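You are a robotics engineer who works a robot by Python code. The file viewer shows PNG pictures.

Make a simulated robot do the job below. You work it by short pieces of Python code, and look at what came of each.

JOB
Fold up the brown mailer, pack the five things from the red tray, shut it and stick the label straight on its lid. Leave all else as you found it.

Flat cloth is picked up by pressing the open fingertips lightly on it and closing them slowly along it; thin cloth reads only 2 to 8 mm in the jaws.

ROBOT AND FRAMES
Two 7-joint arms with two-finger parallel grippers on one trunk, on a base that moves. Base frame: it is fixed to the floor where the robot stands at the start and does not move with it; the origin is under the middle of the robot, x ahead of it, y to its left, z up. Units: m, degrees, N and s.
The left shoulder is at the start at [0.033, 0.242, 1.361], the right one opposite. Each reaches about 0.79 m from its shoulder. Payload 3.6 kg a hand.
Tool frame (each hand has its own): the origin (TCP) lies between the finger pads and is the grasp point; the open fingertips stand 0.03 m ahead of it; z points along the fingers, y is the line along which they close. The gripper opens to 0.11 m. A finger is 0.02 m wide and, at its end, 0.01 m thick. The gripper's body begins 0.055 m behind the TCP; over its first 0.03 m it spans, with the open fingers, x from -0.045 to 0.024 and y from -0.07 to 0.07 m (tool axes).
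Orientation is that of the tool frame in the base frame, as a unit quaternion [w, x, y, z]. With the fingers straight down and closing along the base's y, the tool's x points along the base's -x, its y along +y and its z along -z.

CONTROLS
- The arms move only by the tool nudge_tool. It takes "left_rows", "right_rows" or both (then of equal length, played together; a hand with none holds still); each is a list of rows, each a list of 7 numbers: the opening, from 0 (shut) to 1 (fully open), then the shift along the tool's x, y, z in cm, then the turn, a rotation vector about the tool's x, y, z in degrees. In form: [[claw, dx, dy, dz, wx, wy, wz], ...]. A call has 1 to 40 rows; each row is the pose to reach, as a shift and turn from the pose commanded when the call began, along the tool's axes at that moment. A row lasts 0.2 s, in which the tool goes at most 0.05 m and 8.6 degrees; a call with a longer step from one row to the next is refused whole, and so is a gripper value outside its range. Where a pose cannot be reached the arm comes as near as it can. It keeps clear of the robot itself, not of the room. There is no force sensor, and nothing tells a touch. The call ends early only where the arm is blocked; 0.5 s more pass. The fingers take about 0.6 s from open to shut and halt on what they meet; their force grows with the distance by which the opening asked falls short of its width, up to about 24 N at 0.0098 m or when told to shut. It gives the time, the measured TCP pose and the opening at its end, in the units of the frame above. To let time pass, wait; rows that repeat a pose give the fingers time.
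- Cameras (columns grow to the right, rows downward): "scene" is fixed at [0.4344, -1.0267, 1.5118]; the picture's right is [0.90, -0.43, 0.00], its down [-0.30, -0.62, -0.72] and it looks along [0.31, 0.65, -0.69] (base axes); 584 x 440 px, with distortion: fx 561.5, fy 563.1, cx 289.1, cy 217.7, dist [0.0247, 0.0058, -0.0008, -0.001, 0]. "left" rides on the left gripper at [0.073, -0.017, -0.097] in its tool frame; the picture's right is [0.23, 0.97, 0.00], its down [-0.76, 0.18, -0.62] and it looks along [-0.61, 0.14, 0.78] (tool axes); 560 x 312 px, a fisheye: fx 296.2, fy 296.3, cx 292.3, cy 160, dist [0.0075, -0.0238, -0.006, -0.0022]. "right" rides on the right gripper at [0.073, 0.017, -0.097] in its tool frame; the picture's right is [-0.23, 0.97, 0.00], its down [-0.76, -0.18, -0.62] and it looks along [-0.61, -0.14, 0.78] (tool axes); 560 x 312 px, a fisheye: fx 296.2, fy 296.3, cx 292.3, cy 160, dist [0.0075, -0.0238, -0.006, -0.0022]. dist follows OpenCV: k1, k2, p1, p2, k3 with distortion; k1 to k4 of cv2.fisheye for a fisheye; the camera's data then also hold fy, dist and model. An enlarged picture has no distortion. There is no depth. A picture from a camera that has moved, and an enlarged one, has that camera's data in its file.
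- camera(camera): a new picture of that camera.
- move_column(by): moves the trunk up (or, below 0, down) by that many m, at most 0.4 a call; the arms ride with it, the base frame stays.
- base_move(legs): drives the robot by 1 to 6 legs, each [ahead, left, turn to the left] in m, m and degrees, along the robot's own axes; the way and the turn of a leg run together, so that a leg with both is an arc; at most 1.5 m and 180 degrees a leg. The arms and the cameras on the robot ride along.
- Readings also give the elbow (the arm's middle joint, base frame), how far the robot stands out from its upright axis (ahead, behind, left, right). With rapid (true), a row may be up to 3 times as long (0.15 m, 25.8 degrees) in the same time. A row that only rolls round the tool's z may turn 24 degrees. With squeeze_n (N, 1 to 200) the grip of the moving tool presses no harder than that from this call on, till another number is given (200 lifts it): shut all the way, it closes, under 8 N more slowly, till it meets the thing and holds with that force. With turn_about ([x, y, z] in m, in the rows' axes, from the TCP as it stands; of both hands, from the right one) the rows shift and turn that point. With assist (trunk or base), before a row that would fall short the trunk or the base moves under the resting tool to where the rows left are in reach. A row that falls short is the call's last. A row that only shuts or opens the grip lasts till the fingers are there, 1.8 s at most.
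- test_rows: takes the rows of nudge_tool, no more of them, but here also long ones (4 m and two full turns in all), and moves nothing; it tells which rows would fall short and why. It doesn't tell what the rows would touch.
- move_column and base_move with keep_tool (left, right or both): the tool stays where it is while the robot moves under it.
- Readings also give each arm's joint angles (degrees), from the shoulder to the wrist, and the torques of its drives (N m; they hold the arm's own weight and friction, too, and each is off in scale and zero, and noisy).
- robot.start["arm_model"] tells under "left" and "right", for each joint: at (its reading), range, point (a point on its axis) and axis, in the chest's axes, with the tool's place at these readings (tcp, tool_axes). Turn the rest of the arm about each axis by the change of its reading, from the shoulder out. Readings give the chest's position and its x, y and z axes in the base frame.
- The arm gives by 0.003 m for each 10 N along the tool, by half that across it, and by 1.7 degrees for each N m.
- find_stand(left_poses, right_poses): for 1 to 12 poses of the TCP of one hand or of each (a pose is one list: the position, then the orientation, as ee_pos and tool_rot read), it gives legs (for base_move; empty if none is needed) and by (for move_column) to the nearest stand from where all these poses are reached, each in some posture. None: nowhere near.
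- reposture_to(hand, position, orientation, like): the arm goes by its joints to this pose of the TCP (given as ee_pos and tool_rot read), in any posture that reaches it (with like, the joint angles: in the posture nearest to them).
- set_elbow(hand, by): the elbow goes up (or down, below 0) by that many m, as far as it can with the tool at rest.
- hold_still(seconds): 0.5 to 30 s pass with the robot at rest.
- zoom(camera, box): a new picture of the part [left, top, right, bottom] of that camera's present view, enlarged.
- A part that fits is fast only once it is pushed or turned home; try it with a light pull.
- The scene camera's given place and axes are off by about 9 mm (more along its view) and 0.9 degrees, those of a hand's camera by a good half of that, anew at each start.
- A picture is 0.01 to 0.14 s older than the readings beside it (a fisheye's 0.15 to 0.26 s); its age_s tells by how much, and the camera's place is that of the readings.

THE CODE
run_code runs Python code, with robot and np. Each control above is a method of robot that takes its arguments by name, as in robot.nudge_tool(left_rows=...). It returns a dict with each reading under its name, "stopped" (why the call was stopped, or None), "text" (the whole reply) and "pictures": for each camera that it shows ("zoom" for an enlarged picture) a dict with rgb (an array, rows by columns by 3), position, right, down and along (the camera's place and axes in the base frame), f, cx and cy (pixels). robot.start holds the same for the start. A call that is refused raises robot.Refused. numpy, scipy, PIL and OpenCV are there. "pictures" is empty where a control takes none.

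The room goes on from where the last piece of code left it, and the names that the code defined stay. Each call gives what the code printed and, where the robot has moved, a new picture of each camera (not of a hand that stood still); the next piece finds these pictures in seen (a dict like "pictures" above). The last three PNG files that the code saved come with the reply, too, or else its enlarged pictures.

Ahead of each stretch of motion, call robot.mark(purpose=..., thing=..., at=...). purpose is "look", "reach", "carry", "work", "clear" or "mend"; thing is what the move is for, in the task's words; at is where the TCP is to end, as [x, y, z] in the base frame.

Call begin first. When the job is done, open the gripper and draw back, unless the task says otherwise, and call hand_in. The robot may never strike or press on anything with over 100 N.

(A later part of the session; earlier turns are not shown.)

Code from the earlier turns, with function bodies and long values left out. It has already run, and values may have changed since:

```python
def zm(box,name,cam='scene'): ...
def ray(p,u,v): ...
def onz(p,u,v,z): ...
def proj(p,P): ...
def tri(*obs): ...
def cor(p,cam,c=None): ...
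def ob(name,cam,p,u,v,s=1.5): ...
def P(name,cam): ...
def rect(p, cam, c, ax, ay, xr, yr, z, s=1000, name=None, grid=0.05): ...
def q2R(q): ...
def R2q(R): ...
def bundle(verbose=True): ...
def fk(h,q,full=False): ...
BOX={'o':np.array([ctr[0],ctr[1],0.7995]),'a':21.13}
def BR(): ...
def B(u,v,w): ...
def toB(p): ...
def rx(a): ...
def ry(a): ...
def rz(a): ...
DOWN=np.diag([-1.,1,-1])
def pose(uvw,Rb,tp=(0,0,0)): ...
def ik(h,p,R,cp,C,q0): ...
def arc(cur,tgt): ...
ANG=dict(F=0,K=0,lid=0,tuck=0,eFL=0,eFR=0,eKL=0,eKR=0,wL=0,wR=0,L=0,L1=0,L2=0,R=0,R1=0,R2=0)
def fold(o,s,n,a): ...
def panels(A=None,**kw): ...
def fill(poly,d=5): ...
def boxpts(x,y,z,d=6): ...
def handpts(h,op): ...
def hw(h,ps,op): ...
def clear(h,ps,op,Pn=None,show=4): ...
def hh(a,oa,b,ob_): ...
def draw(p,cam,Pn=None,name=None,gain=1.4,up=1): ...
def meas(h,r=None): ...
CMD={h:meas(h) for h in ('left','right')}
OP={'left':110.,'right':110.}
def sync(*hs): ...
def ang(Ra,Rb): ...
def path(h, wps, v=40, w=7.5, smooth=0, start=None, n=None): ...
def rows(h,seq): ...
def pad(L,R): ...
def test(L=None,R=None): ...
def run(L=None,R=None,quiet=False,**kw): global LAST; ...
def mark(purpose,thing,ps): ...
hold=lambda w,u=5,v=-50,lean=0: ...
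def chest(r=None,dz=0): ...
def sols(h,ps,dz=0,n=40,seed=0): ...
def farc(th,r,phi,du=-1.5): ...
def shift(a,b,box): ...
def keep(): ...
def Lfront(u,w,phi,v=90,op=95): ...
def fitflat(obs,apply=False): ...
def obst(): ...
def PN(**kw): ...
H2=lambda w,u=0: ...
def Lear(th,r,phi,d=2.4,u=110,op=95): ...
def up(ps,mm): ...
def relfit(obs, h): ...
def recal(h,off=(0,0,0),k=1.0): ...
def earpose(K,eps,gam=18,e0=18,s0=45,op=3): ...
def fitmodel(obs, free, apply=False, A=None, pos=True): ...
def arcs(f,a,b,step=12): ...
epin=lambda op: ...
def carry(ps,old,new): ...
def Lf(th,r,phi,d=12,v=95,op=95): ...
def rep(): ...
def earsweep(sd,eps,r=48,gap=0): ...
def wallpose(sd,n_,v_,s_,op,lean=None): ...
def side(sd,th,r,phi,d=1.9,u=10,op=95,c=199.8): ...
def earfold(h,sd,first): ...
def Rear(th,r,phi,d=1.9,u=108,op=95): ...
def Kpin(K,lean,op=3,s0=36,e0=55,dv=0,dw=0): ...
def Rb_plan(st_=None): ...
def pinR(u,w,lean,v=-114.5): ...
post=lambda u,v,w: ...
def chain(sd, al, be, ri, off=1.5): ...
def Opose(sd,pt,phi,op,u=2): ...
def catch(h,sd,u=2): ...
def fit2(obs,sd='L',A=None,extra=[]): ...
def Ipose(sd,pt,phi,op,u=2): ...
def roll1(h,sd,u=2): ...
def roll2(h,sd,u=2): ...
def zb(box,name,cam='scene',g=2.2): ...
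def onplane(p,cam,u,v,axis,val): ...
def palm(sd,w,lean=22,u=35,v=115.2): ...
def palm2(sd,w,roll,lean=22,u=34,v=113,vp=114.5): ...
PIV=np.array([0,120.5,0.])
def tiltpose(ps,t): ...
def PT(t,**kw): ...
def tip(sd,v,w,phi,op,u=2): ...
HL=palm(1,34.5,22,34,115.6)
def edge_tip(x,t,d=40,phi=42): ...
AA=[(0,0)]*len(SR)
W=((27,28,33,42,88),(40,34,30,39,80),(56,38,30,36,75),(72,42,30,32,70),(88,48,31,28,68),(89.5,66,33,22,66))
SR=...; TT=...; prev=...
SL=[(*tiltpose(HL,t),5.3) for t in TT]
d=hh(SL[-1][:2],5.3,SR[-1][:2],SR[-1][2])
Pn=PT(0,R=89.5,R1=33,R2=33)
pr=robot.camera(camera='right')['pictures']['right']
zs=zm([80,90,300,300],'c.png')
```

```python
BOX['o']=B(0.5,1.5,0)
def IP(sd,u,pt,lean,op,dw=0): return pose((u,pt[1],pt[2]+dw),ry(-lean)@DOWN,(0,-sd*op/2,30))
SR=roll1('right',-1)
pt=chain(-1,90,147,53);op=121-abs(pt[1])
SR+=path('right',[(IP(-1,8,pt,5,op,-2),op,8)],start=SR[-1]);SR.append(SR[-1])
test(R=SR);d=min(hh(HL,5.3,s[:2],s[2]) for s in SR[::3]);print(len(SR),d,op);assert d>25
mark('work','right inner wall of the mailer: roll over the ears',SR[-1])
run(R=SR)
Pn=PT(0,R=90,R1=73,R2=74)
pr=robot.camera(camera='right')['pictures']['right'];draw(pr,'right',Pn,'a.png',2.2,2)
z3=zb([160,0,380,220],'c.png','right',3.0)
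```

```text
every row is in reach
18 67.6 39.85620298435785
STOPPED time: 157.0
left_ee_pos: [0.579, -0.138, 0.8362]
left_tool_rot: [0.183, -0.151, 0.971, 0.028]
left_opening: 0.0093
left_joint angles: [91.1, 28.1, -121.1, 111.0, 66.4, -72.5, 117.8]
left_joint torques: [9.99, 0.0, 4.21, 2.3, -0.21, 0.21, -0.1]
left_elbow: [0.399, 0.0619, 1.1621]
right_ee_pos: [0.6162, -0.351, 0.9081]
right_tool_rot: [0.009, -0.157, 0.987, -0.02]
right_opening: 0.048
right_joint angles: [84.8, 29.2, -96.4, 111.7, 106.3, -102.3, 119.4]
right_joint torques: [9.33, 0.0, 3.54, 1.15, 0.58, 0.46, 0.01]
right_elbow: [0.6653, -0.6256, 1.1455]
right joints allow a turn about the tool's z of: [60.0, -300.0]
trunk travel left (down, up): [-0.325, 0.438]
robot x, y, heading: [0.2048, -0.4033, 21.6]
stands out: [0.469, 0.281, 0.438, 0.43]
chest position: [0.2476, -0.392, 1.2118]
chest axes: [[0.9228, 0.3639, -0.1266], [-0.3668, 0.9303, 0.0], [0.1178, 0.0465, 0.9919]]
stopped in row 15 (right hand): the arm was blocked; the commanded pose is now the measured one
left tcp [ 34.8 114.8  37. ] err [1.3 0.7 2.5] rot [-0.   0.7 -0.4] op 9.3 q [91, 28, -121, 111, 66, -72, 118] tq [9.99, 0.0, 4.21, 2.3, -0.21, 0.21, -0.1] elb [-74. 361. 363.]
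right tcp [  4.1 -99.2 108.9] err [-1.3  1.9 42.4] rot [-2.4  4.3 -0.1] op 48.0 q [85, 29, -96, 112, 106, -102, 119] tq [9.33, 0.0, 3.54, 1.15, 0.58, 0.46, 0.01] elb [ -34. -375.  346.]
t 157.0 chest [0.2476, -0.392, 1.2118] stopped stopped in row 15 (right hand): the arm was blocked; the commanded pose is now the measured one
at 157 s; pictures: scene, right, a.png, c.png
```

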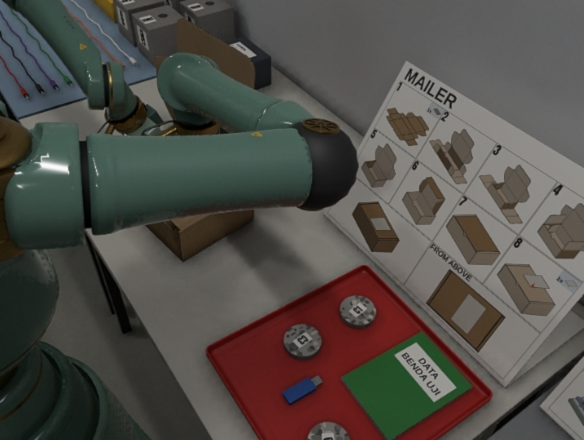

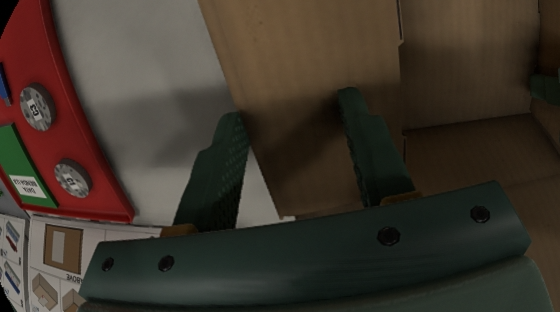

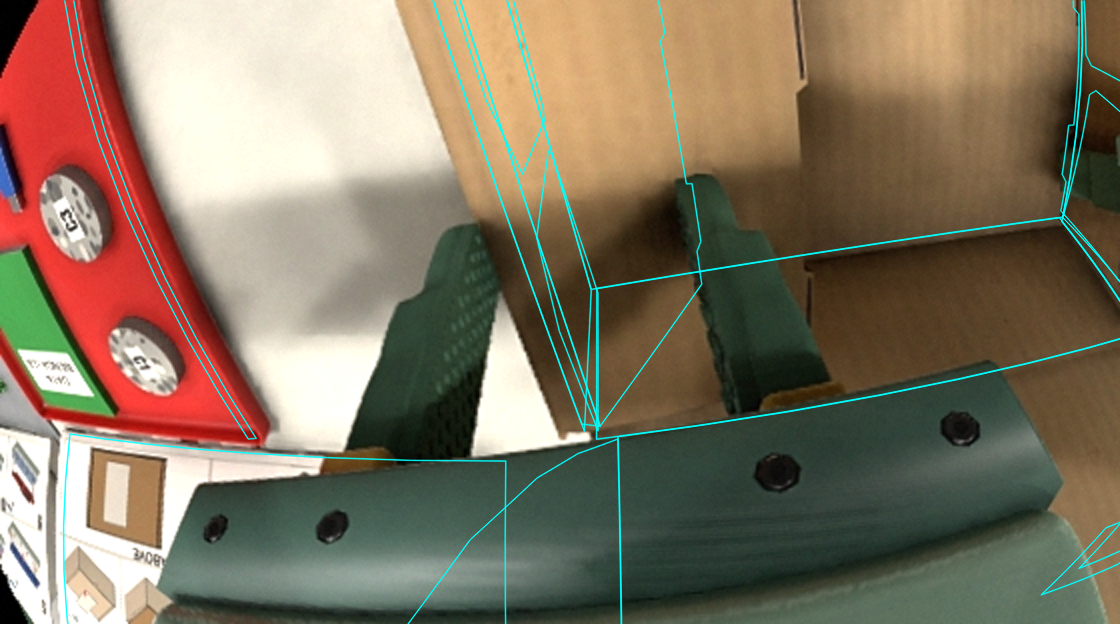

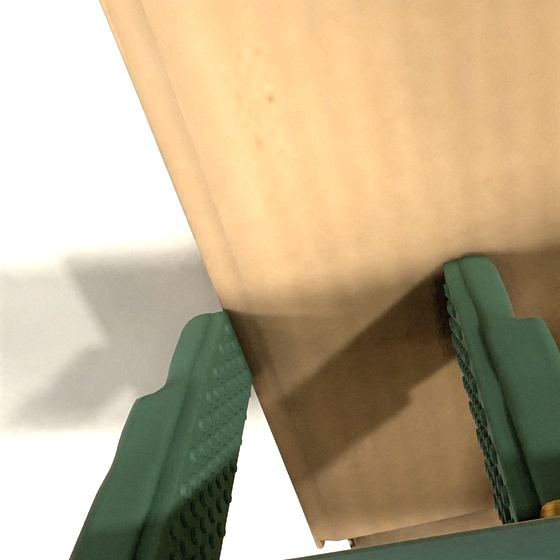

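```python
sync('right')
print(toB(CMD['right'][0]),OP)
for w in (78,80,82):
    print(w,[onplane(z3,'right',*p,2,w).round(1) for p in ((100,0),(222,310),(316,540),(135,0),(255,300))])
for w in (60,70,80):
    print(w,[onplane(pr,'right',*p,2,w).round(1) for p in ((399.5,46),(402.5,130))])
Rb=BR().T@CMD['right'][1]
for s in (-1,1): print([ (toB(CMD['right'][0])+Rb@np.array([x,s*24,30])).round(1) for x in (10,-10)])
z1=zb([215,85,275,145],'a.png','right',3.0)
z2=zb([265,195,315,235],'b.png','right',3.0)
z4=zb([0,20,130,200],'c.png','left',4.0)
```

```text
[  4.0923 -99.1858 108.9   ] {'left': 5.3, 'right': 39.85620298435784}
78 [array([ -66.7, -126.3,   78. ]), array([  -4.2, -126.9,   78. ]), array([  80.4, -126.6,   78. ]), array([ -65.3, -120.3,   78. ]), array([  -5. , -118.5,   78. ])]
80 [array([ -66.7, -125.6,   80. ]), array([  -5.2, -126.2,   80. ]), array([  78. , -125.9,   80. ]), array([ -65.4, -119.7,   80. ]), array([  -6. , -117.8,   80. ])]
82 [array([ -66.8, -124.8,   82. ]), array([  -6.2, -125.4,   82. ]), array([  75.7, -125.1,   82. ]), array([ -65.4, -119. ,   82. ]), array([  -7. , -117.2,   82. ])]
60 [array([-16.1, -38. ,  60. ]), array([ 38. , -38.7,  60. ])]
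70 [array([-19.8, -40.7,  70. ]), array([ 30.7, -41.3,  70. ])]
80 [array([-23.4, -43.4,  80. ]), array([ 23.4, -43.9,  80. ])]
[array([  -5.6, -124.4,   79.8]), array([  14.4, -124.4,   80.1])]
[array([ -5.6, -76.5,  77.8]), array([ 14.4, -76.5,  78. ])]
at 157 s; pictures: a.png, b.png, c.png
```

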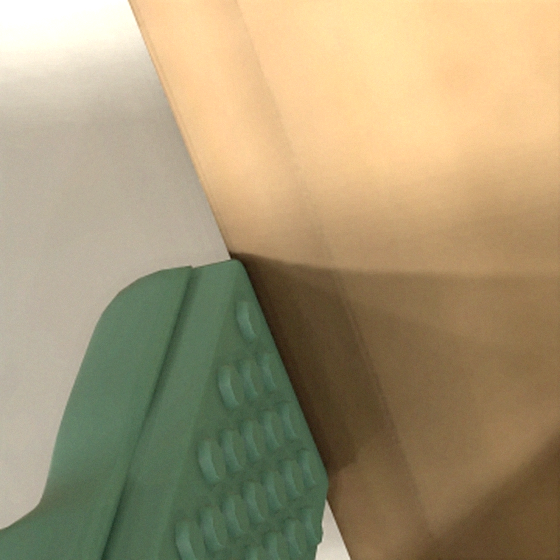

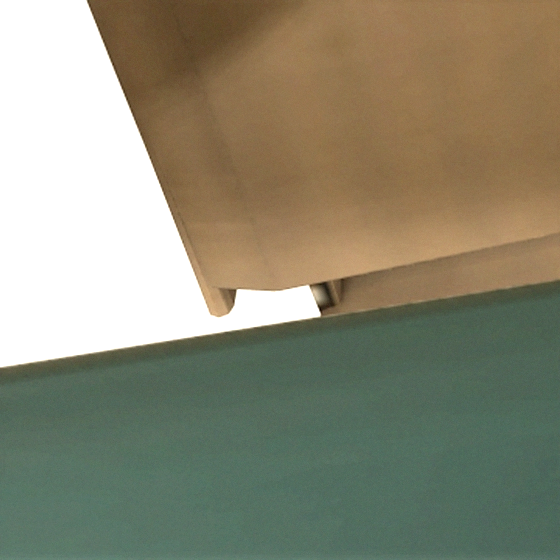

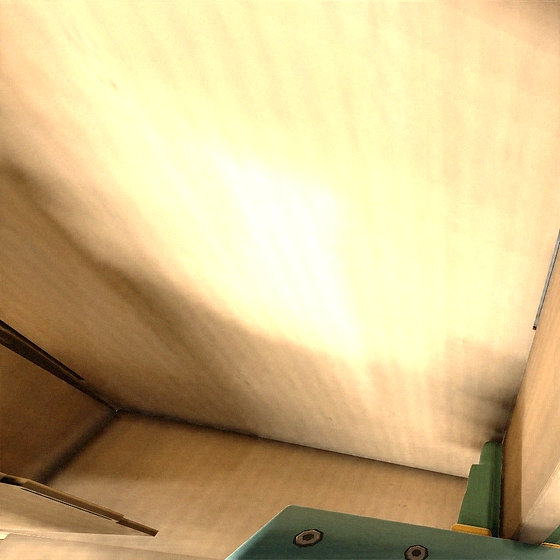

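```python
OP['right']=48.
p1=(CMD['right'][0]+[0,0,0.0015],CMD['right'][1])
SR=[(*p1,60.),(*p1,62.)]
def IPv(sd,v,w,phi,vo,u=4,lean=0):
    op=(vo-v)/np.cos(np.radians(phi));return (pose((u,sd*v,w),rx(-sd*phi)@ry(-lean)@DOWN,(0,-sd*op/2,30)),op)
wp=[(*IPv(-1,69.5,76,8,131.5),5),(*IPv(-1,68,73,7,120.5),4)]
for ps_,ri,ph,le in ((115,47,4,0),(128,48,2,1),(139,50,1,3),(148,53,0,5)):
    pt=chain(-1,90,ps_,ri);wp.append((*IPv(-1,abs(pt[1]),pt[2]-1,ph,120.3,4+le,le),6))
SR+=path('right',wp,start=SR[-1]);SR.append(SR[-1])
for s in SR:
    Rb=BR().T@s[1];print([(toB(s[0])+Rb@np.array([0,k*s[2]/2,30])).round(0) for k in (-1,1)],round(s[2]))
mark('mend','right inner wall of the mailer: roll over the ears',SR[-1])
run(R=SR)
Pn=PT(0,R=90,R1=73,R2=74)
pr=robot.camera(camera='right')['pictures']['right'];draw(pr,'right',Pn,'a.png',2.2,2)
z3=zb([160,0,380,220],'c.png','right',3.0)
```

```text
[array([   4., -130.,   82.]), array([  4., -70.,  79.])] 60
[array([   4., -131.,   82.]), array([  4., -69.,  79.])] 62
[array([   4., -132.,   75.]), array([  4., -69.,  78.])] 62
[array([   4., -132.,   69.]), array([  4., -69.,  76.])] 63
[array([   4., -127.,   67.]), array([  4., -69.,  75.])] 59
[array([   4., -121.,   67.]), array([  4., -68.,  73.])] 53
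[array([   4., -120.,   62.]), array([  4., -69.,  67.])] 52
[array([   4., -120.,   58.]), array([  4., -70.,  60.])] 50
[array([   5., -120.,   53.]), array([  5., -73.,  54.])] 48
[array([   6., -120.,   47.]), array([  6., -76.,  48.])] 45
[array([   8., -120.,   42.]), array([  8., -79.,  43.])] 42
[array([   9., -120.,   37.]), array([  9., -82.,  37.])] 38
[array([   9., -120.,   37.]), array([  9., -82.,  37.])] 38
left tcp [ 36.2 114.7  38.1] err [2.7 0.6 3.6] rot [ 0.2  0.6 -0.2] op 9.3 q [91, 28, -121, 111, 66, -73, 118] tq [10.5, 0.27, 4.98, 2.54, -0.45, 0.43, -0.12] elb [-77. 361. 364.]
right tcp [  6.2 -99.2  66. ] err [-0.2  1.9 -0.9] rot [ 0.9  0.4 -0.1] op 39.7 q [77, 31, -96, 112, 92, -96, 117] tq [11.22, 0.06, 5.45, 1.34, -0.19, 0.34, -0.07] elb [ -54. -381.  308.]
t 159.8 chest [0.2477, -0.392, 1.2123] stopped None
at 160 s; pictures: scene, right, a.png, c.png
```

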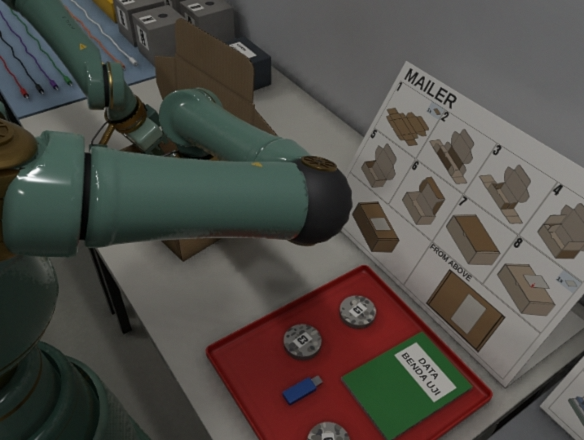

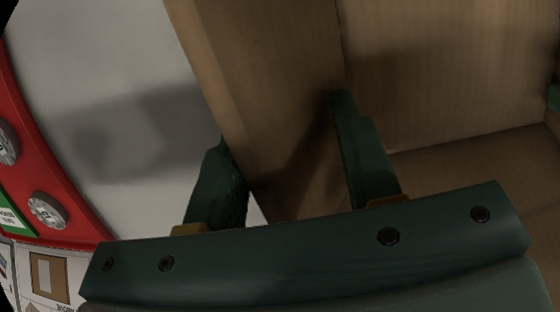

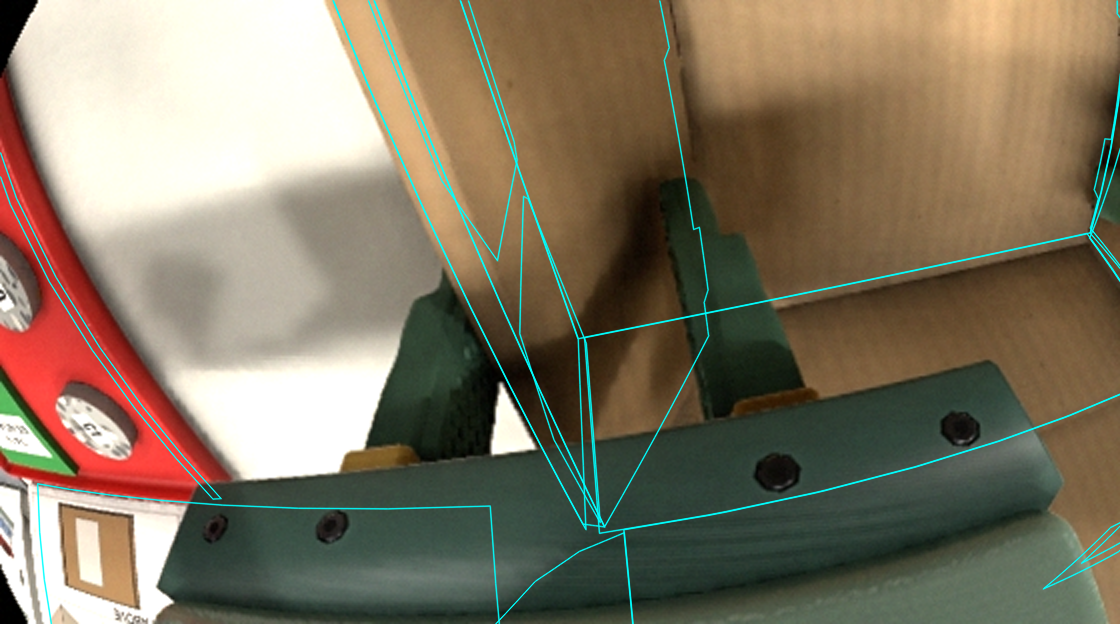

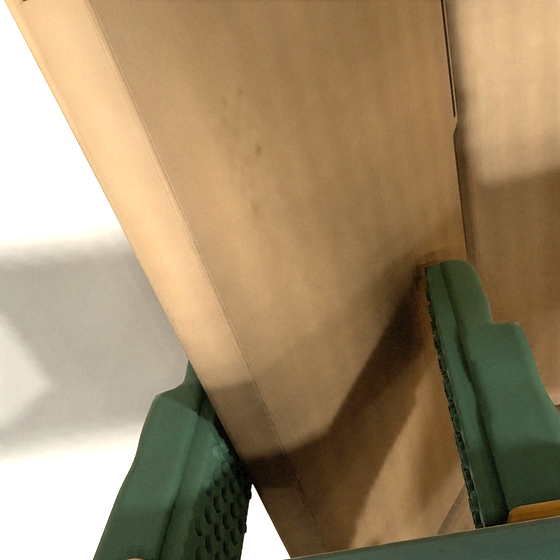

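```python
wp=[(*IPv(-1,87.5,25,0,120.3,22,12),8),(*IPv(-1,93.5,16,0,120.3,37,19),8),(palm(-1,38.5,22,34,110),20.5,5),(palm(-1,35.5,22,34,112.3),15.5,4)]
SR=path('right',wp,w=4)
SR+=[(*palm2(-1,w,ro,v=112.3,vp=113.5),15.5) for w,ro in ((34,1.5),(33.5,3.2),(33,5),(33,6.5),(32.5,7.5),(31,8),(29,8),(28.5,8),(28.5,8),(28.5,8))]
test(R=SR);print(len(SR),min(hh(HL,5.3,s[:2],s[2]) for s in SR[::3]))
print([clear('right',s[:2],s[2],{k:v for k,v in PN().items() if k[0] not in 'Re'},1) for s in SR[:9:2]])
mark('work','right inner wall: press the tabs into the slots',SR[-1])
run(R=SR)
z2=zb([250,45,320,115],'a.png','right',3.6)
z3=zb([180,20,380,220],'c.png','right',3.0)
```

```text
every row is in reach
17 96.6
[[(26.9, 'f+', 'base')], [(15.3, 'f+', 'base')], [(7.2, 'f+', 'base')], [(1.4, 'f+', 'base')], [(-0.2, 'f+', 'base')]]
left tcp [ 36.8 117.5  38.4] err [3.3 3.4 3.9] rot [0.3 0.9 0.4] op 9.8 q [91, 28, -121, 110, 67, -73, 118] tq [9.32, -0.64, 4.27, 4.32, 0.03, 0.77, -0.38] elb [-75. 357. 364.]
right tcp [  28.8 -109.7   38.6] err [-5.2  8.5  9.9] rot [3.8 0.3 1.2] op 23.1 q [73, 30, -100, 113, 70, -100, 124] tq [5.02, 5.68, -3.07, -4.57, 0.62, -1.65, -0.08] elb [ -59. -377.  287.]
t 163.3 chest [0.2462, -0.3918, 1.2116] stopped None
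at 163 s; pictures: scene, right, a.png, c.png
```

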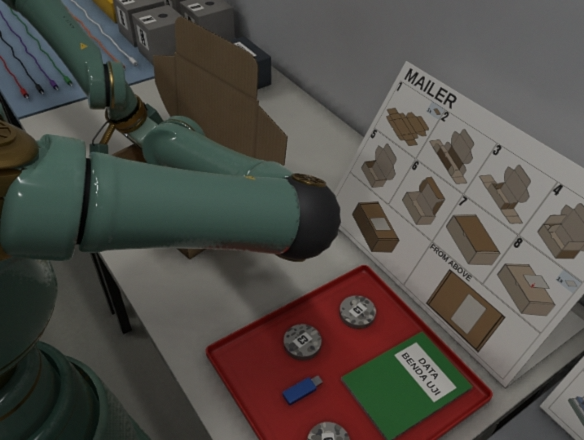

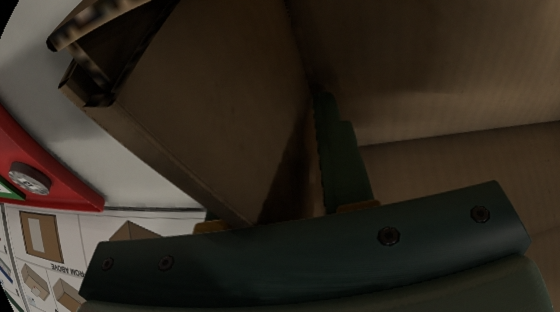

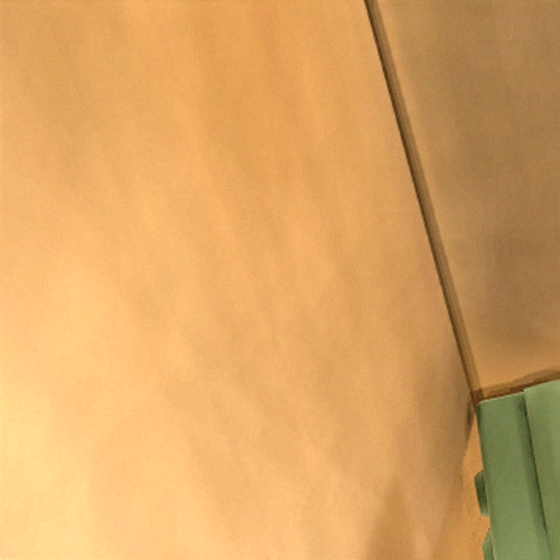

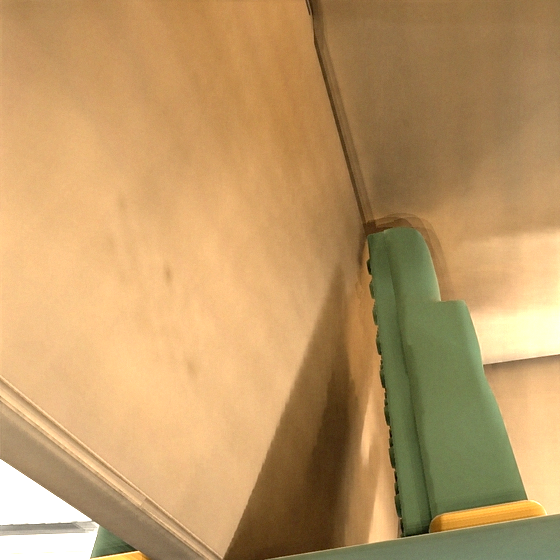

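```python
pr=robot.camera(camera='right')['pictures']['right'];draw(pr,'right',PT(0,R=90,R1=80,R2=85),'a.png',2.8,2)
pl=robot.camera(camera='left')['pictures']['left'];draw(pl,'left',PT(0,R=90,R1=80,R2=85),'b.png',2.8,2)
z3=zb([30,0,200,140],'c.png','right',3.5)
```

```text
at 163 s; pictures: a.png, b.png, c.png
```

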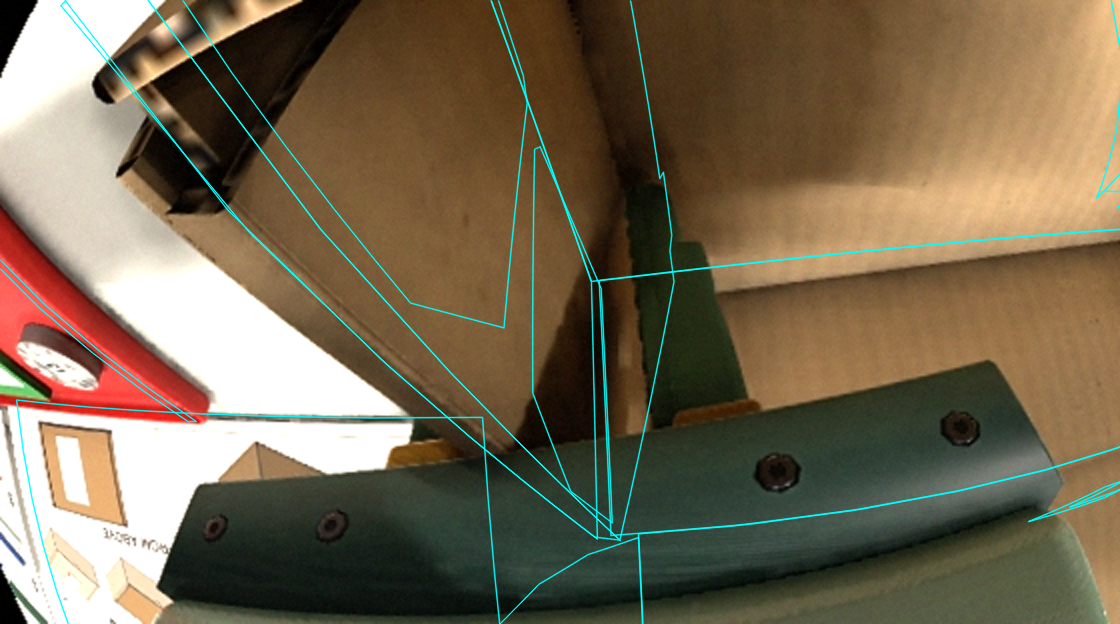

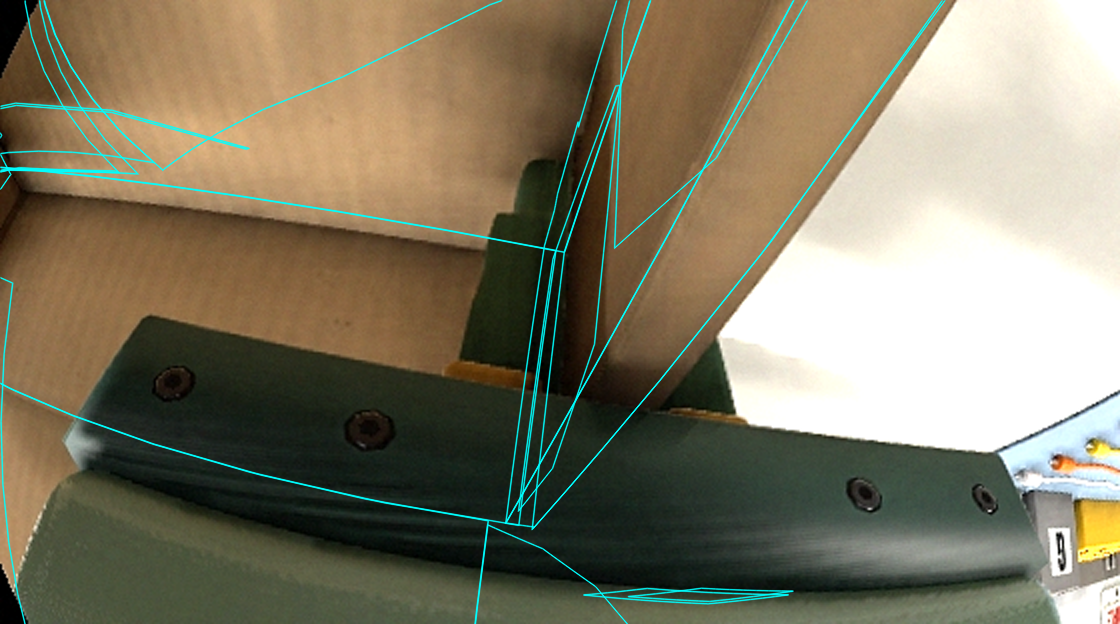

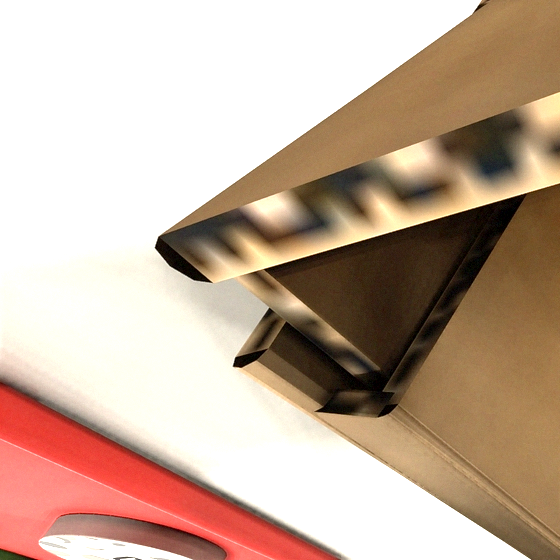

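```python
P=[onplane(pl,'left',x/2,y/2,2,2.8) for x,y in ((24,192),(250,218),(485,250))]+[onplane(pr,'right',x/2,y/2,2,2.8) for x,y in ((716,292),(920,265),(1118,243))]
P=np.array(P);print(P.round(1));k=np.polyfit(P[:,1],P[:,0],1);print(k,np.degrees(np.arctan(k[0])))
print('foot',[onplane(pr,'right',x/2,y/2,2,4).round(1) for x,y in ((573,0),(600,100),(625,195))])
print('outer top',[onplane(pr,'right',x/2,y/2,2,80).round(1) for x,y in ((118,176),(270,300),(412,418))])
print('inner top',[onplane(pr,'right',x/2,y/2,2,81).round(1) for x,y in ((230,205),(380,340),(505,447))])
print('left inner top',[onplane(pl,'left',x/2,y/2,2,80).round(1) for x,y in ((775,0),(700,160),(595,395))],'outer',[onplane(pl,'left',x/2,y/2,2,80).round(1) for x,y in ((956,0),(830,175),(665,405))])
Rb=BR().T@meas('right')[1]
for s in (-1,1): print([ (toB(meas('right')[0])+Rb@np.array([x,s*11.5,z])).round(1) for x,z in ((10,30),(-10,30),(10,-30),(-10,-30))])
z3=zb([255,0,345,110],'c.png','right',4)
z4=zb([0,50,70,130],'b.png','left',5)
```

```text
[[  91.3 -101.8    2.8]
 [  86.5   18.7    2.8]
 [  82.1   95.1    2.8]
 [  90.7  -78.4    2.8]
 [  87.6   -7.3    2.8]
 [  85.6   90.2    2.8]]
[-0.0391 87.4199] -2.2387168410071525
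foot [array([ -20.4, -102.1,    4. ]), array([   5.1, -101.6,    4. ]), array([  36.8, -100.9,    4. ])]
outer top [array([ -61.1, -124.2,   80. ]), array([ -44.4, -122.2,   80. ]), array([ -17.1, -122.3,   80. ])]
inner top [array([ -56.3, -116.3,   81. ]), array([ -37.7, -115. ,   81. ]), array([  -7.5, -113.9,   81. ])]
left inner top [array([-48.6, 110.4,  80. ]), array([-37.9, 110.8,  80. ]), array([ -4. , 112.9,  80. ])] outer [array([-52.6, 118.3,  80. ]), array([-39.5, 118.3,  80. ]), array([ -4.2, 120.5,  80. ])]
[array([  30.9, -123.4,    8. ]), array([  49.4, -122.5,   15.4]), array([   8.6, -119.8,   63.5]), array([  27.1, -118.8,   70.9])]
[array([  30.4, -100.5,    6.3]), array([ 49. , -99.5,  13.7]), array([  8.1, -96.8,  61.8]), array([ 26.6, -95.9,  69.2])]
at 163 s; pictures: c.png, b.png
```

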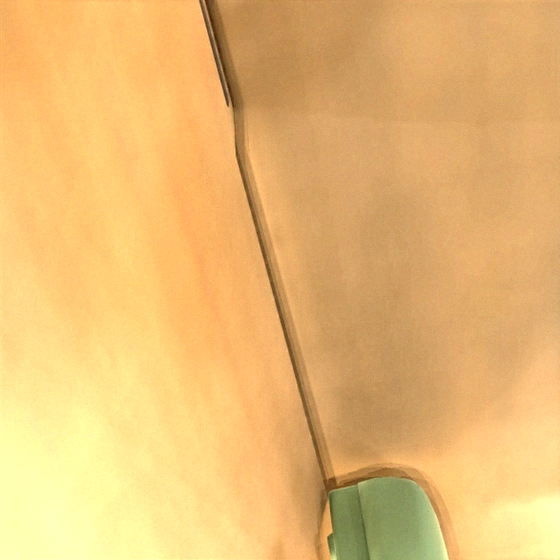

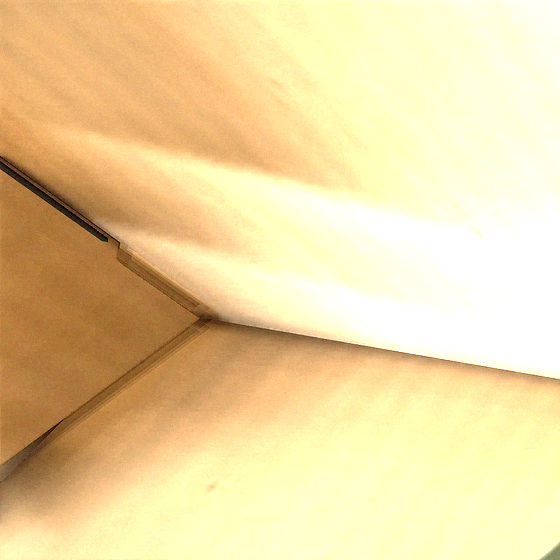

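```python
BOX['o']=B(11.3,2.0,0);BOX['a']+=2.2
pl_=toB(meas('left')[0]);print(pl_,toB(meas('right')[0]))
HL=palm(1,34.8,22,pl_[0],114.4)
SR=[(*palm2(-1,w,ro,u=15,v=112.6,vp=113.5),15.5) for w,ro in ((35,4),(40,3.5),(40.5,4.5),(40,6),(39,7),(39,7),(39,7))]
SL=[(*HL,5.3)]*len(SR)
mark('mend','right inner wall: bring the tabs over the slots',SR[-1])
run(SL,SR)
z3=zb([255,20,345,110],'c.png','right',4)
z4=zb([0,50,70,130],'b.png','left',5)
```

```text
[ 29.9207 114.3882  38.4   ] [  13.1627 -112.2427   38.6   ]
left tcp [ 32.2 114.1  38.1] err [ 2.2 -0.3  3.3] rot [-0.2  1.  -0.4] op 9.4 q [91, 28, -121, 110, 67, -73, 119] tq [12.23, 2.67, 3.91, 0.51, -0.38, -0.63, -0.18] elb [-76. 362. 366.]
right tcp [  14.5 -112.9   38.7] err [-0.5  4.9 -0.5] rot [2.7 0.5 0.6] op 18.8 q [73, 30, -100, 113, 70, -100, 122] tq [9.09, 2.22, 1.64, 0.41, 0.41, -1.17, -0.07] elb [ -87. -375.  287.]
t 164.8 chest [0.2494, -0.3911, 1.2115] stopped None
at 165 s; pictures: scene, right, c.png, b.png
```

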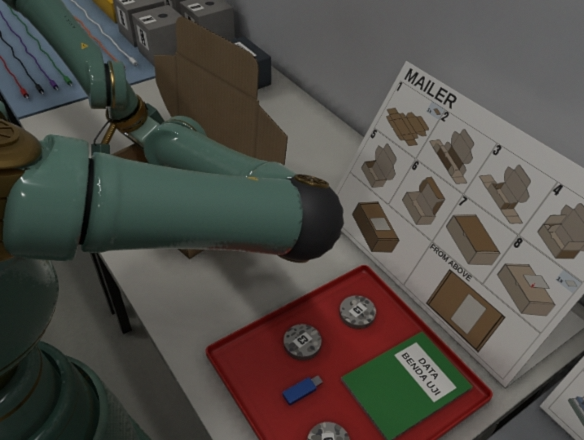

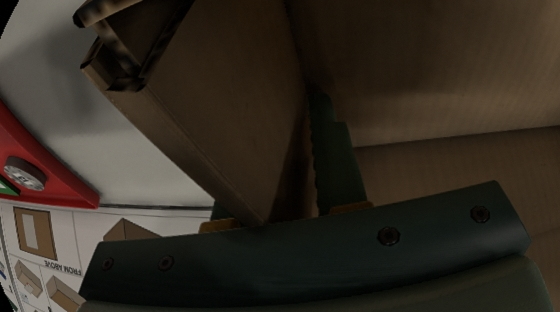

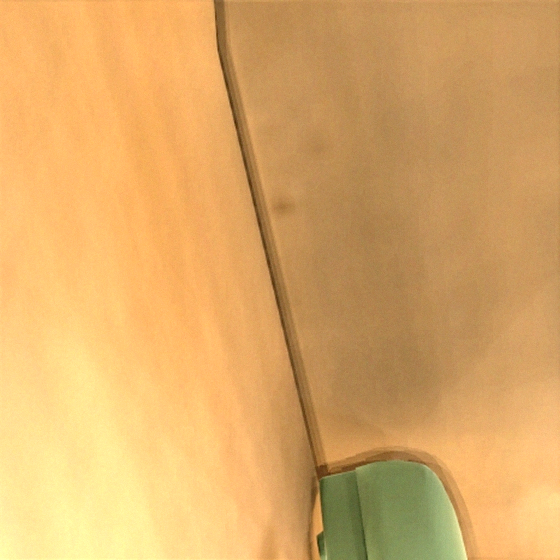

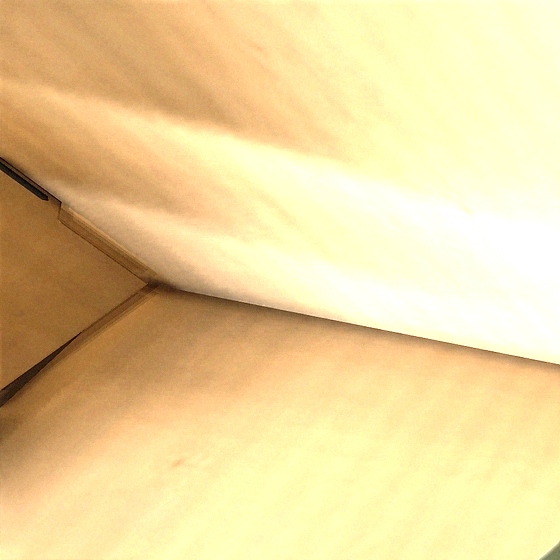

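```python
SR=[(*palm2(-1,w,ro,u=15,v=112.6,vp=113.5),15.5) for w,ro in ((41.5,6.5),(43.5,6.5),(43.5,6.5),(43.5,6.5))]
mark('mend','right inner wall: bring the tabs over the slots',SR[-1])
run(R=SR)
z3=zb([255,0,345,110],'c.png','right',4)
z4=zb([0,50,70,130],'b.png','left',5)
z5=zb([50,0,200,140],'a.png','right',3.5)
```

```text
left tcp [ 32.2 114.4  38.3] err [2.2 0.  3.5] rot [-0.3  0.9 -0.4] op 9.3 q [91, 28, -121, 111, 67, -73, 119] tq [11.67, 2.03, 4.38, 0.86, -0.45, -0.48, -0.06] elb [-73. 363. 361.]
right tcp [  13.3 -113.6   40.2] err [-1.7  3.8 -3.5] rot [ 1.5  0.4 -0. ] op 17.0 q [73, 30, -101, 113, 71, -101, 123] tq [12.38, 0.83, 4.61, 1.43, -0.14, -0.85, -0.09] elb [ -84. -379.  287.]
t 165.7 chest [0.2496, -0.3911, 1.2114] stopped None
at 166 s; pictures: scene, c.png, b.png, a.png
```

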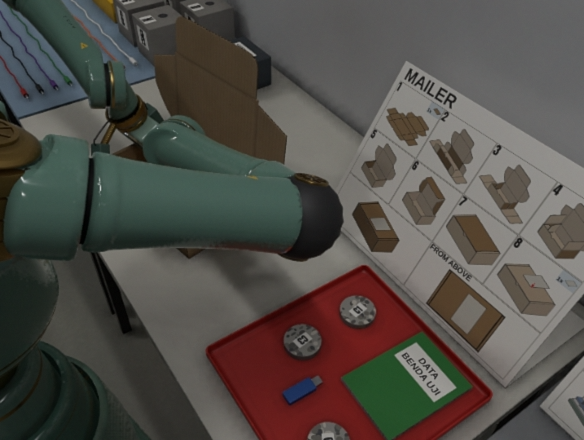

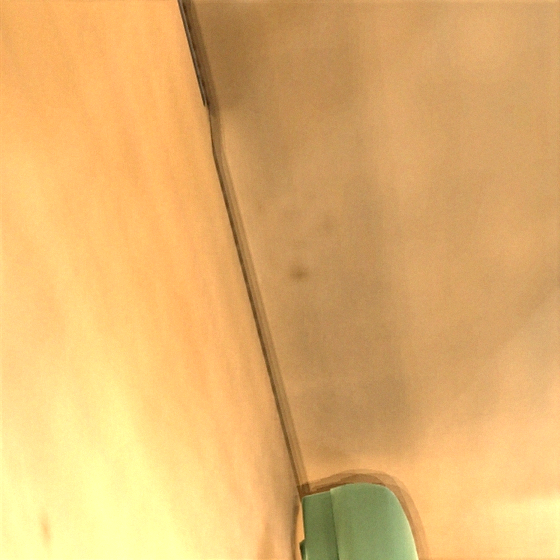

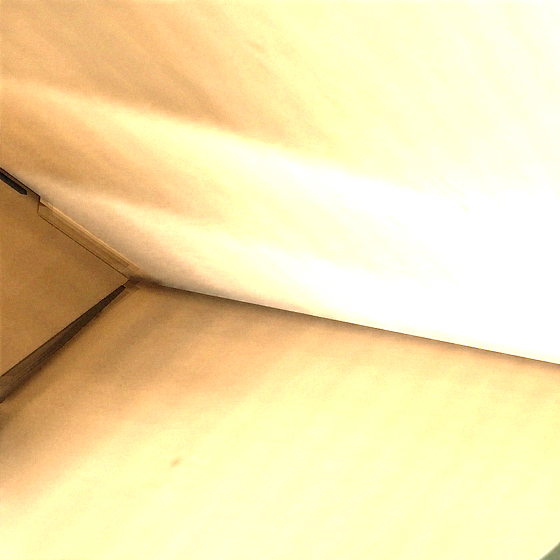

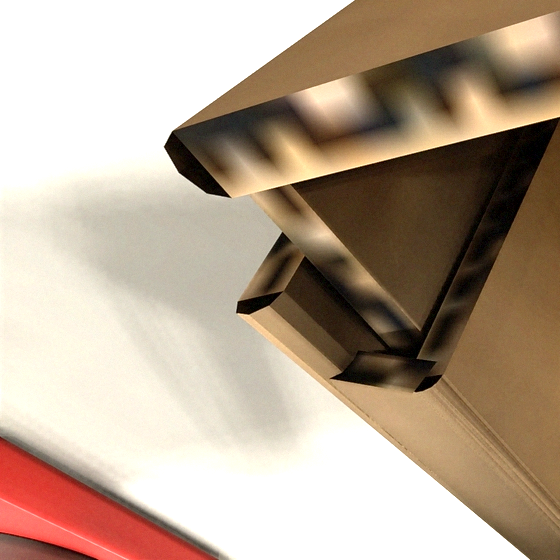

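```python
SR=[(*palm2(-1,w,ro,u=15,v=113.6,vp=114),12.3) for w,ro in ((43.5,6.5),(43,6.5),(42.5,6.5),(42.5,6.5))]
mark('mend','right inner wall: bring the tabs over the slots',SR[-1])
run(R=SR)
z3=zb([255,0,345,110],'c.png','right',4)
z4=zb([0,50,70,130],'b.png','left',5)
z5=zb([50,0,200,140],'a.png','right',3.5)
```

```text
left tcp [ 31.9 115.5  37.2] err [2.  1.1 2.4] rot [-0.2  0.9 -0.3] op 9.3 q [91, 28, -121, 110, 67, -73, 119] tq [11.79, 1.72, 3.99, 1.47, -0.57, -0.46, -0.13] elb [-73. 363. 361.]
right tcp [  12.8 -115.9   38.6] err [-2.2  2.4 -4.1] rot [1.4 0.6 0.2] op 14.4 q [73, 30, -101, 113, 71, -101, 122] tq [12.22, 1.72, 4.29, 1.25, -0.35, -0.9, -0.13] elb [ -85. -379.  287.]
t 166.6 chest [0.2495, -0.391, 1.2115] stopped None
at 167 s; pictures: scene, c.png, b.png, a.png
```

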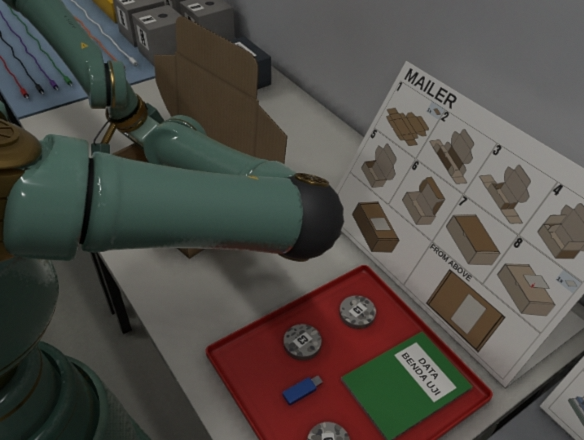

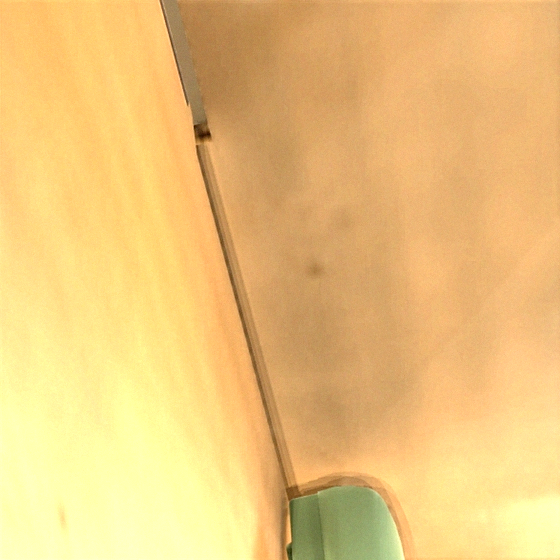

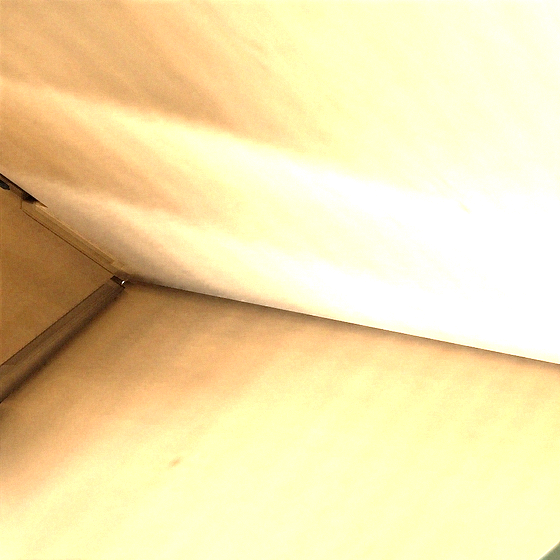

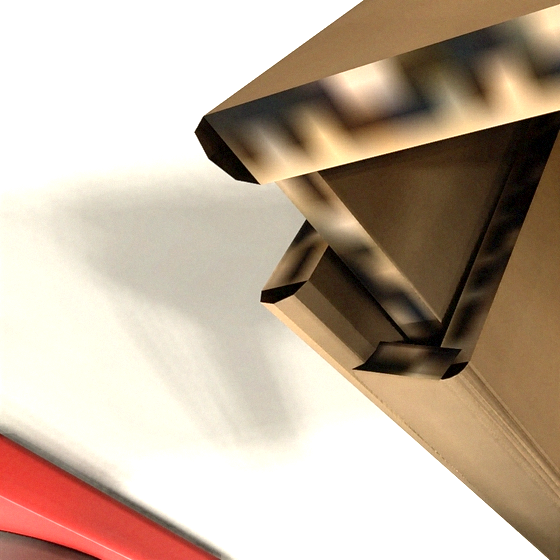

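```python
SR=[(*palm2(-1,w,ro,u=14,v=113.8,vp=114),12.3) for w,ro in ((38,6.5),(34,6.5),(30.5,6.5),(28,6.5),(27,6.5),(27,6.5),(27,6.5))]
mark('work','right inner wall: press the tabs into the slots',SR[-1])
run(R=SR)
z3=zb([255,0,345,110],'c.png','right',4)
z4=zb([0,50,70,130],'b.png','left',5)
z5=zb([50,0,200,140],'a.png','right',3.5)
```

```text
left tcp [ 32.  115.6  37.2] err [2.  1.2 2.4] rot [-0.1  0.9 -0.3] op 9.3 q [91, 28, -121, 110, 67, -73, 119] tq [11.61, 1.92, 4.08, 2.3, -0.33, -0.24, -0.08] elb [-79. 359. 363.]
right tcp [  14.1 -115.4   36.7] err [0.1 3.2 9.5] rot [1.9 1.  0.1] op 14.5 q [72, 30, -100, 112, 70, -100, 121] tq [1.39, 0.41, -2.77, -0.5, 1.15, 0.89, -0.04] elb [ -88. -381.  285.]
t 168.1 chest [0.2481, -0.3911, 1.2109] stopped None
at 168 s; pictures: scene, right, c.png, b.png, a.png
```

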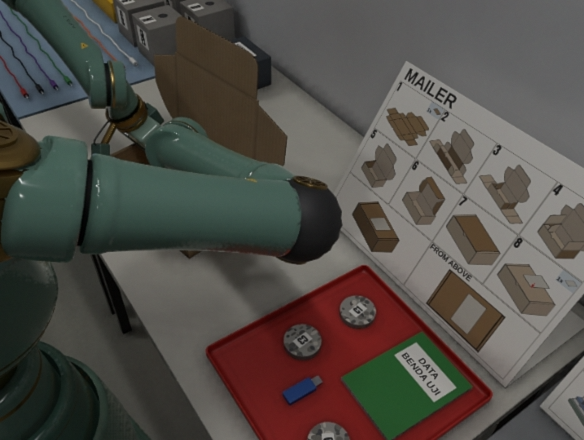

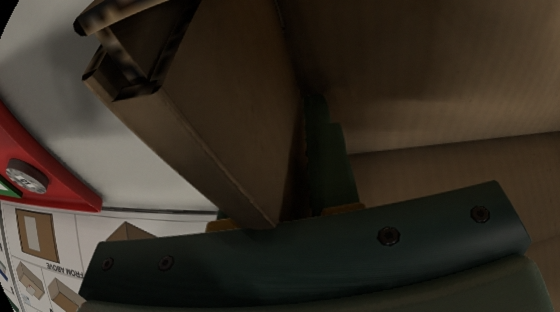

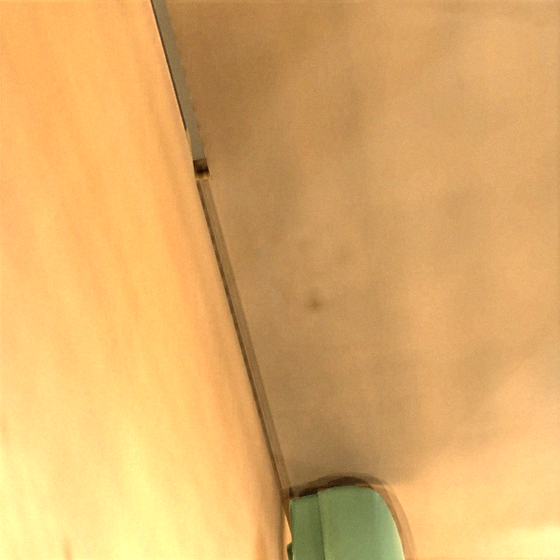

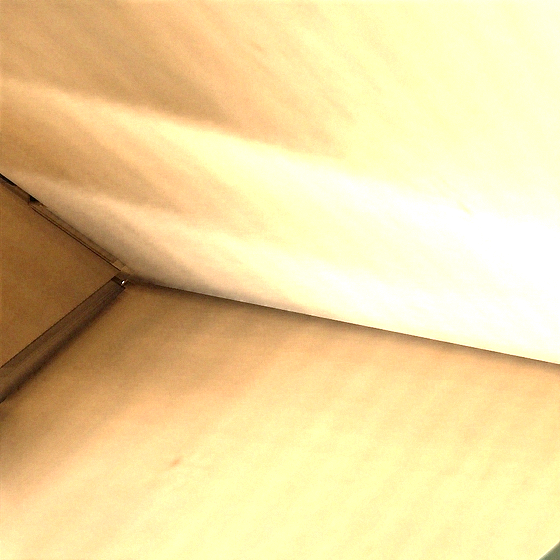

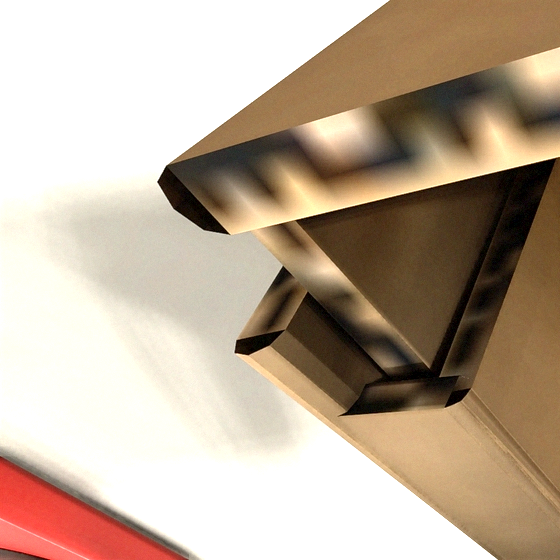

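```python
SR=[(*palm2(-1,w,ro,u=u,v=v,vp=114),op) for w,ro,u,v,op in ((30,4,14,113.8,18),(36,1,14,113,24),(44,0,12,112.5,28),(54,0,8,112.5,30),(54,0,8,112.5,30),(54,0,8,112.5,30))]
SL=[(*palm(1,w,22,u,v),op) for w,u,v,op in ((35,30,114.4,14),(37,30,113.5,22),(44,28,112.5,28),(54,24,112.5,30),(54,24,112.5,30),(54,24,112.5,30))]
mark('clear','side walls of the mailer: let go and check that they hold',SR[-1])
run(SL,SR)
z3=zb([235,0,345,130],'c.png','right',4)
z4=zb([240,0,350,130],'b.png','left',4)
z5=zb([50,0,200,140],'a.png','right',3.5)
```

```text
left tcp [ 26.1 111.3  56.6] err [ 2.1 -1.2  2.6] rot [ 0.1  0.7 -0.1] op 29.5 q [93, 28, -120, 114, 70, -76, 121] tq [11.68, 0.45, 5.06, 2.09, -0.47, 0.07, -0.1] elb [-74. 365. 372.]
right tcp [   7.5 -112.7   51. ] err [-0.5 -0.2 -3. ] rot [0.8 0.3 0.1] op 30.4 q [72, 34, -98, 117, 68, -96, 122] tq [12.11, 0.58, 5.51, 2.19, -0.28, -0.21, -0.03] elb [ -92. -395.  290.]
t 170.5 chest [0.2483, -0.3921, 1.211] stopped None
at 171 s; pictures: scene, right, left, c.png, b.png, a.png
```

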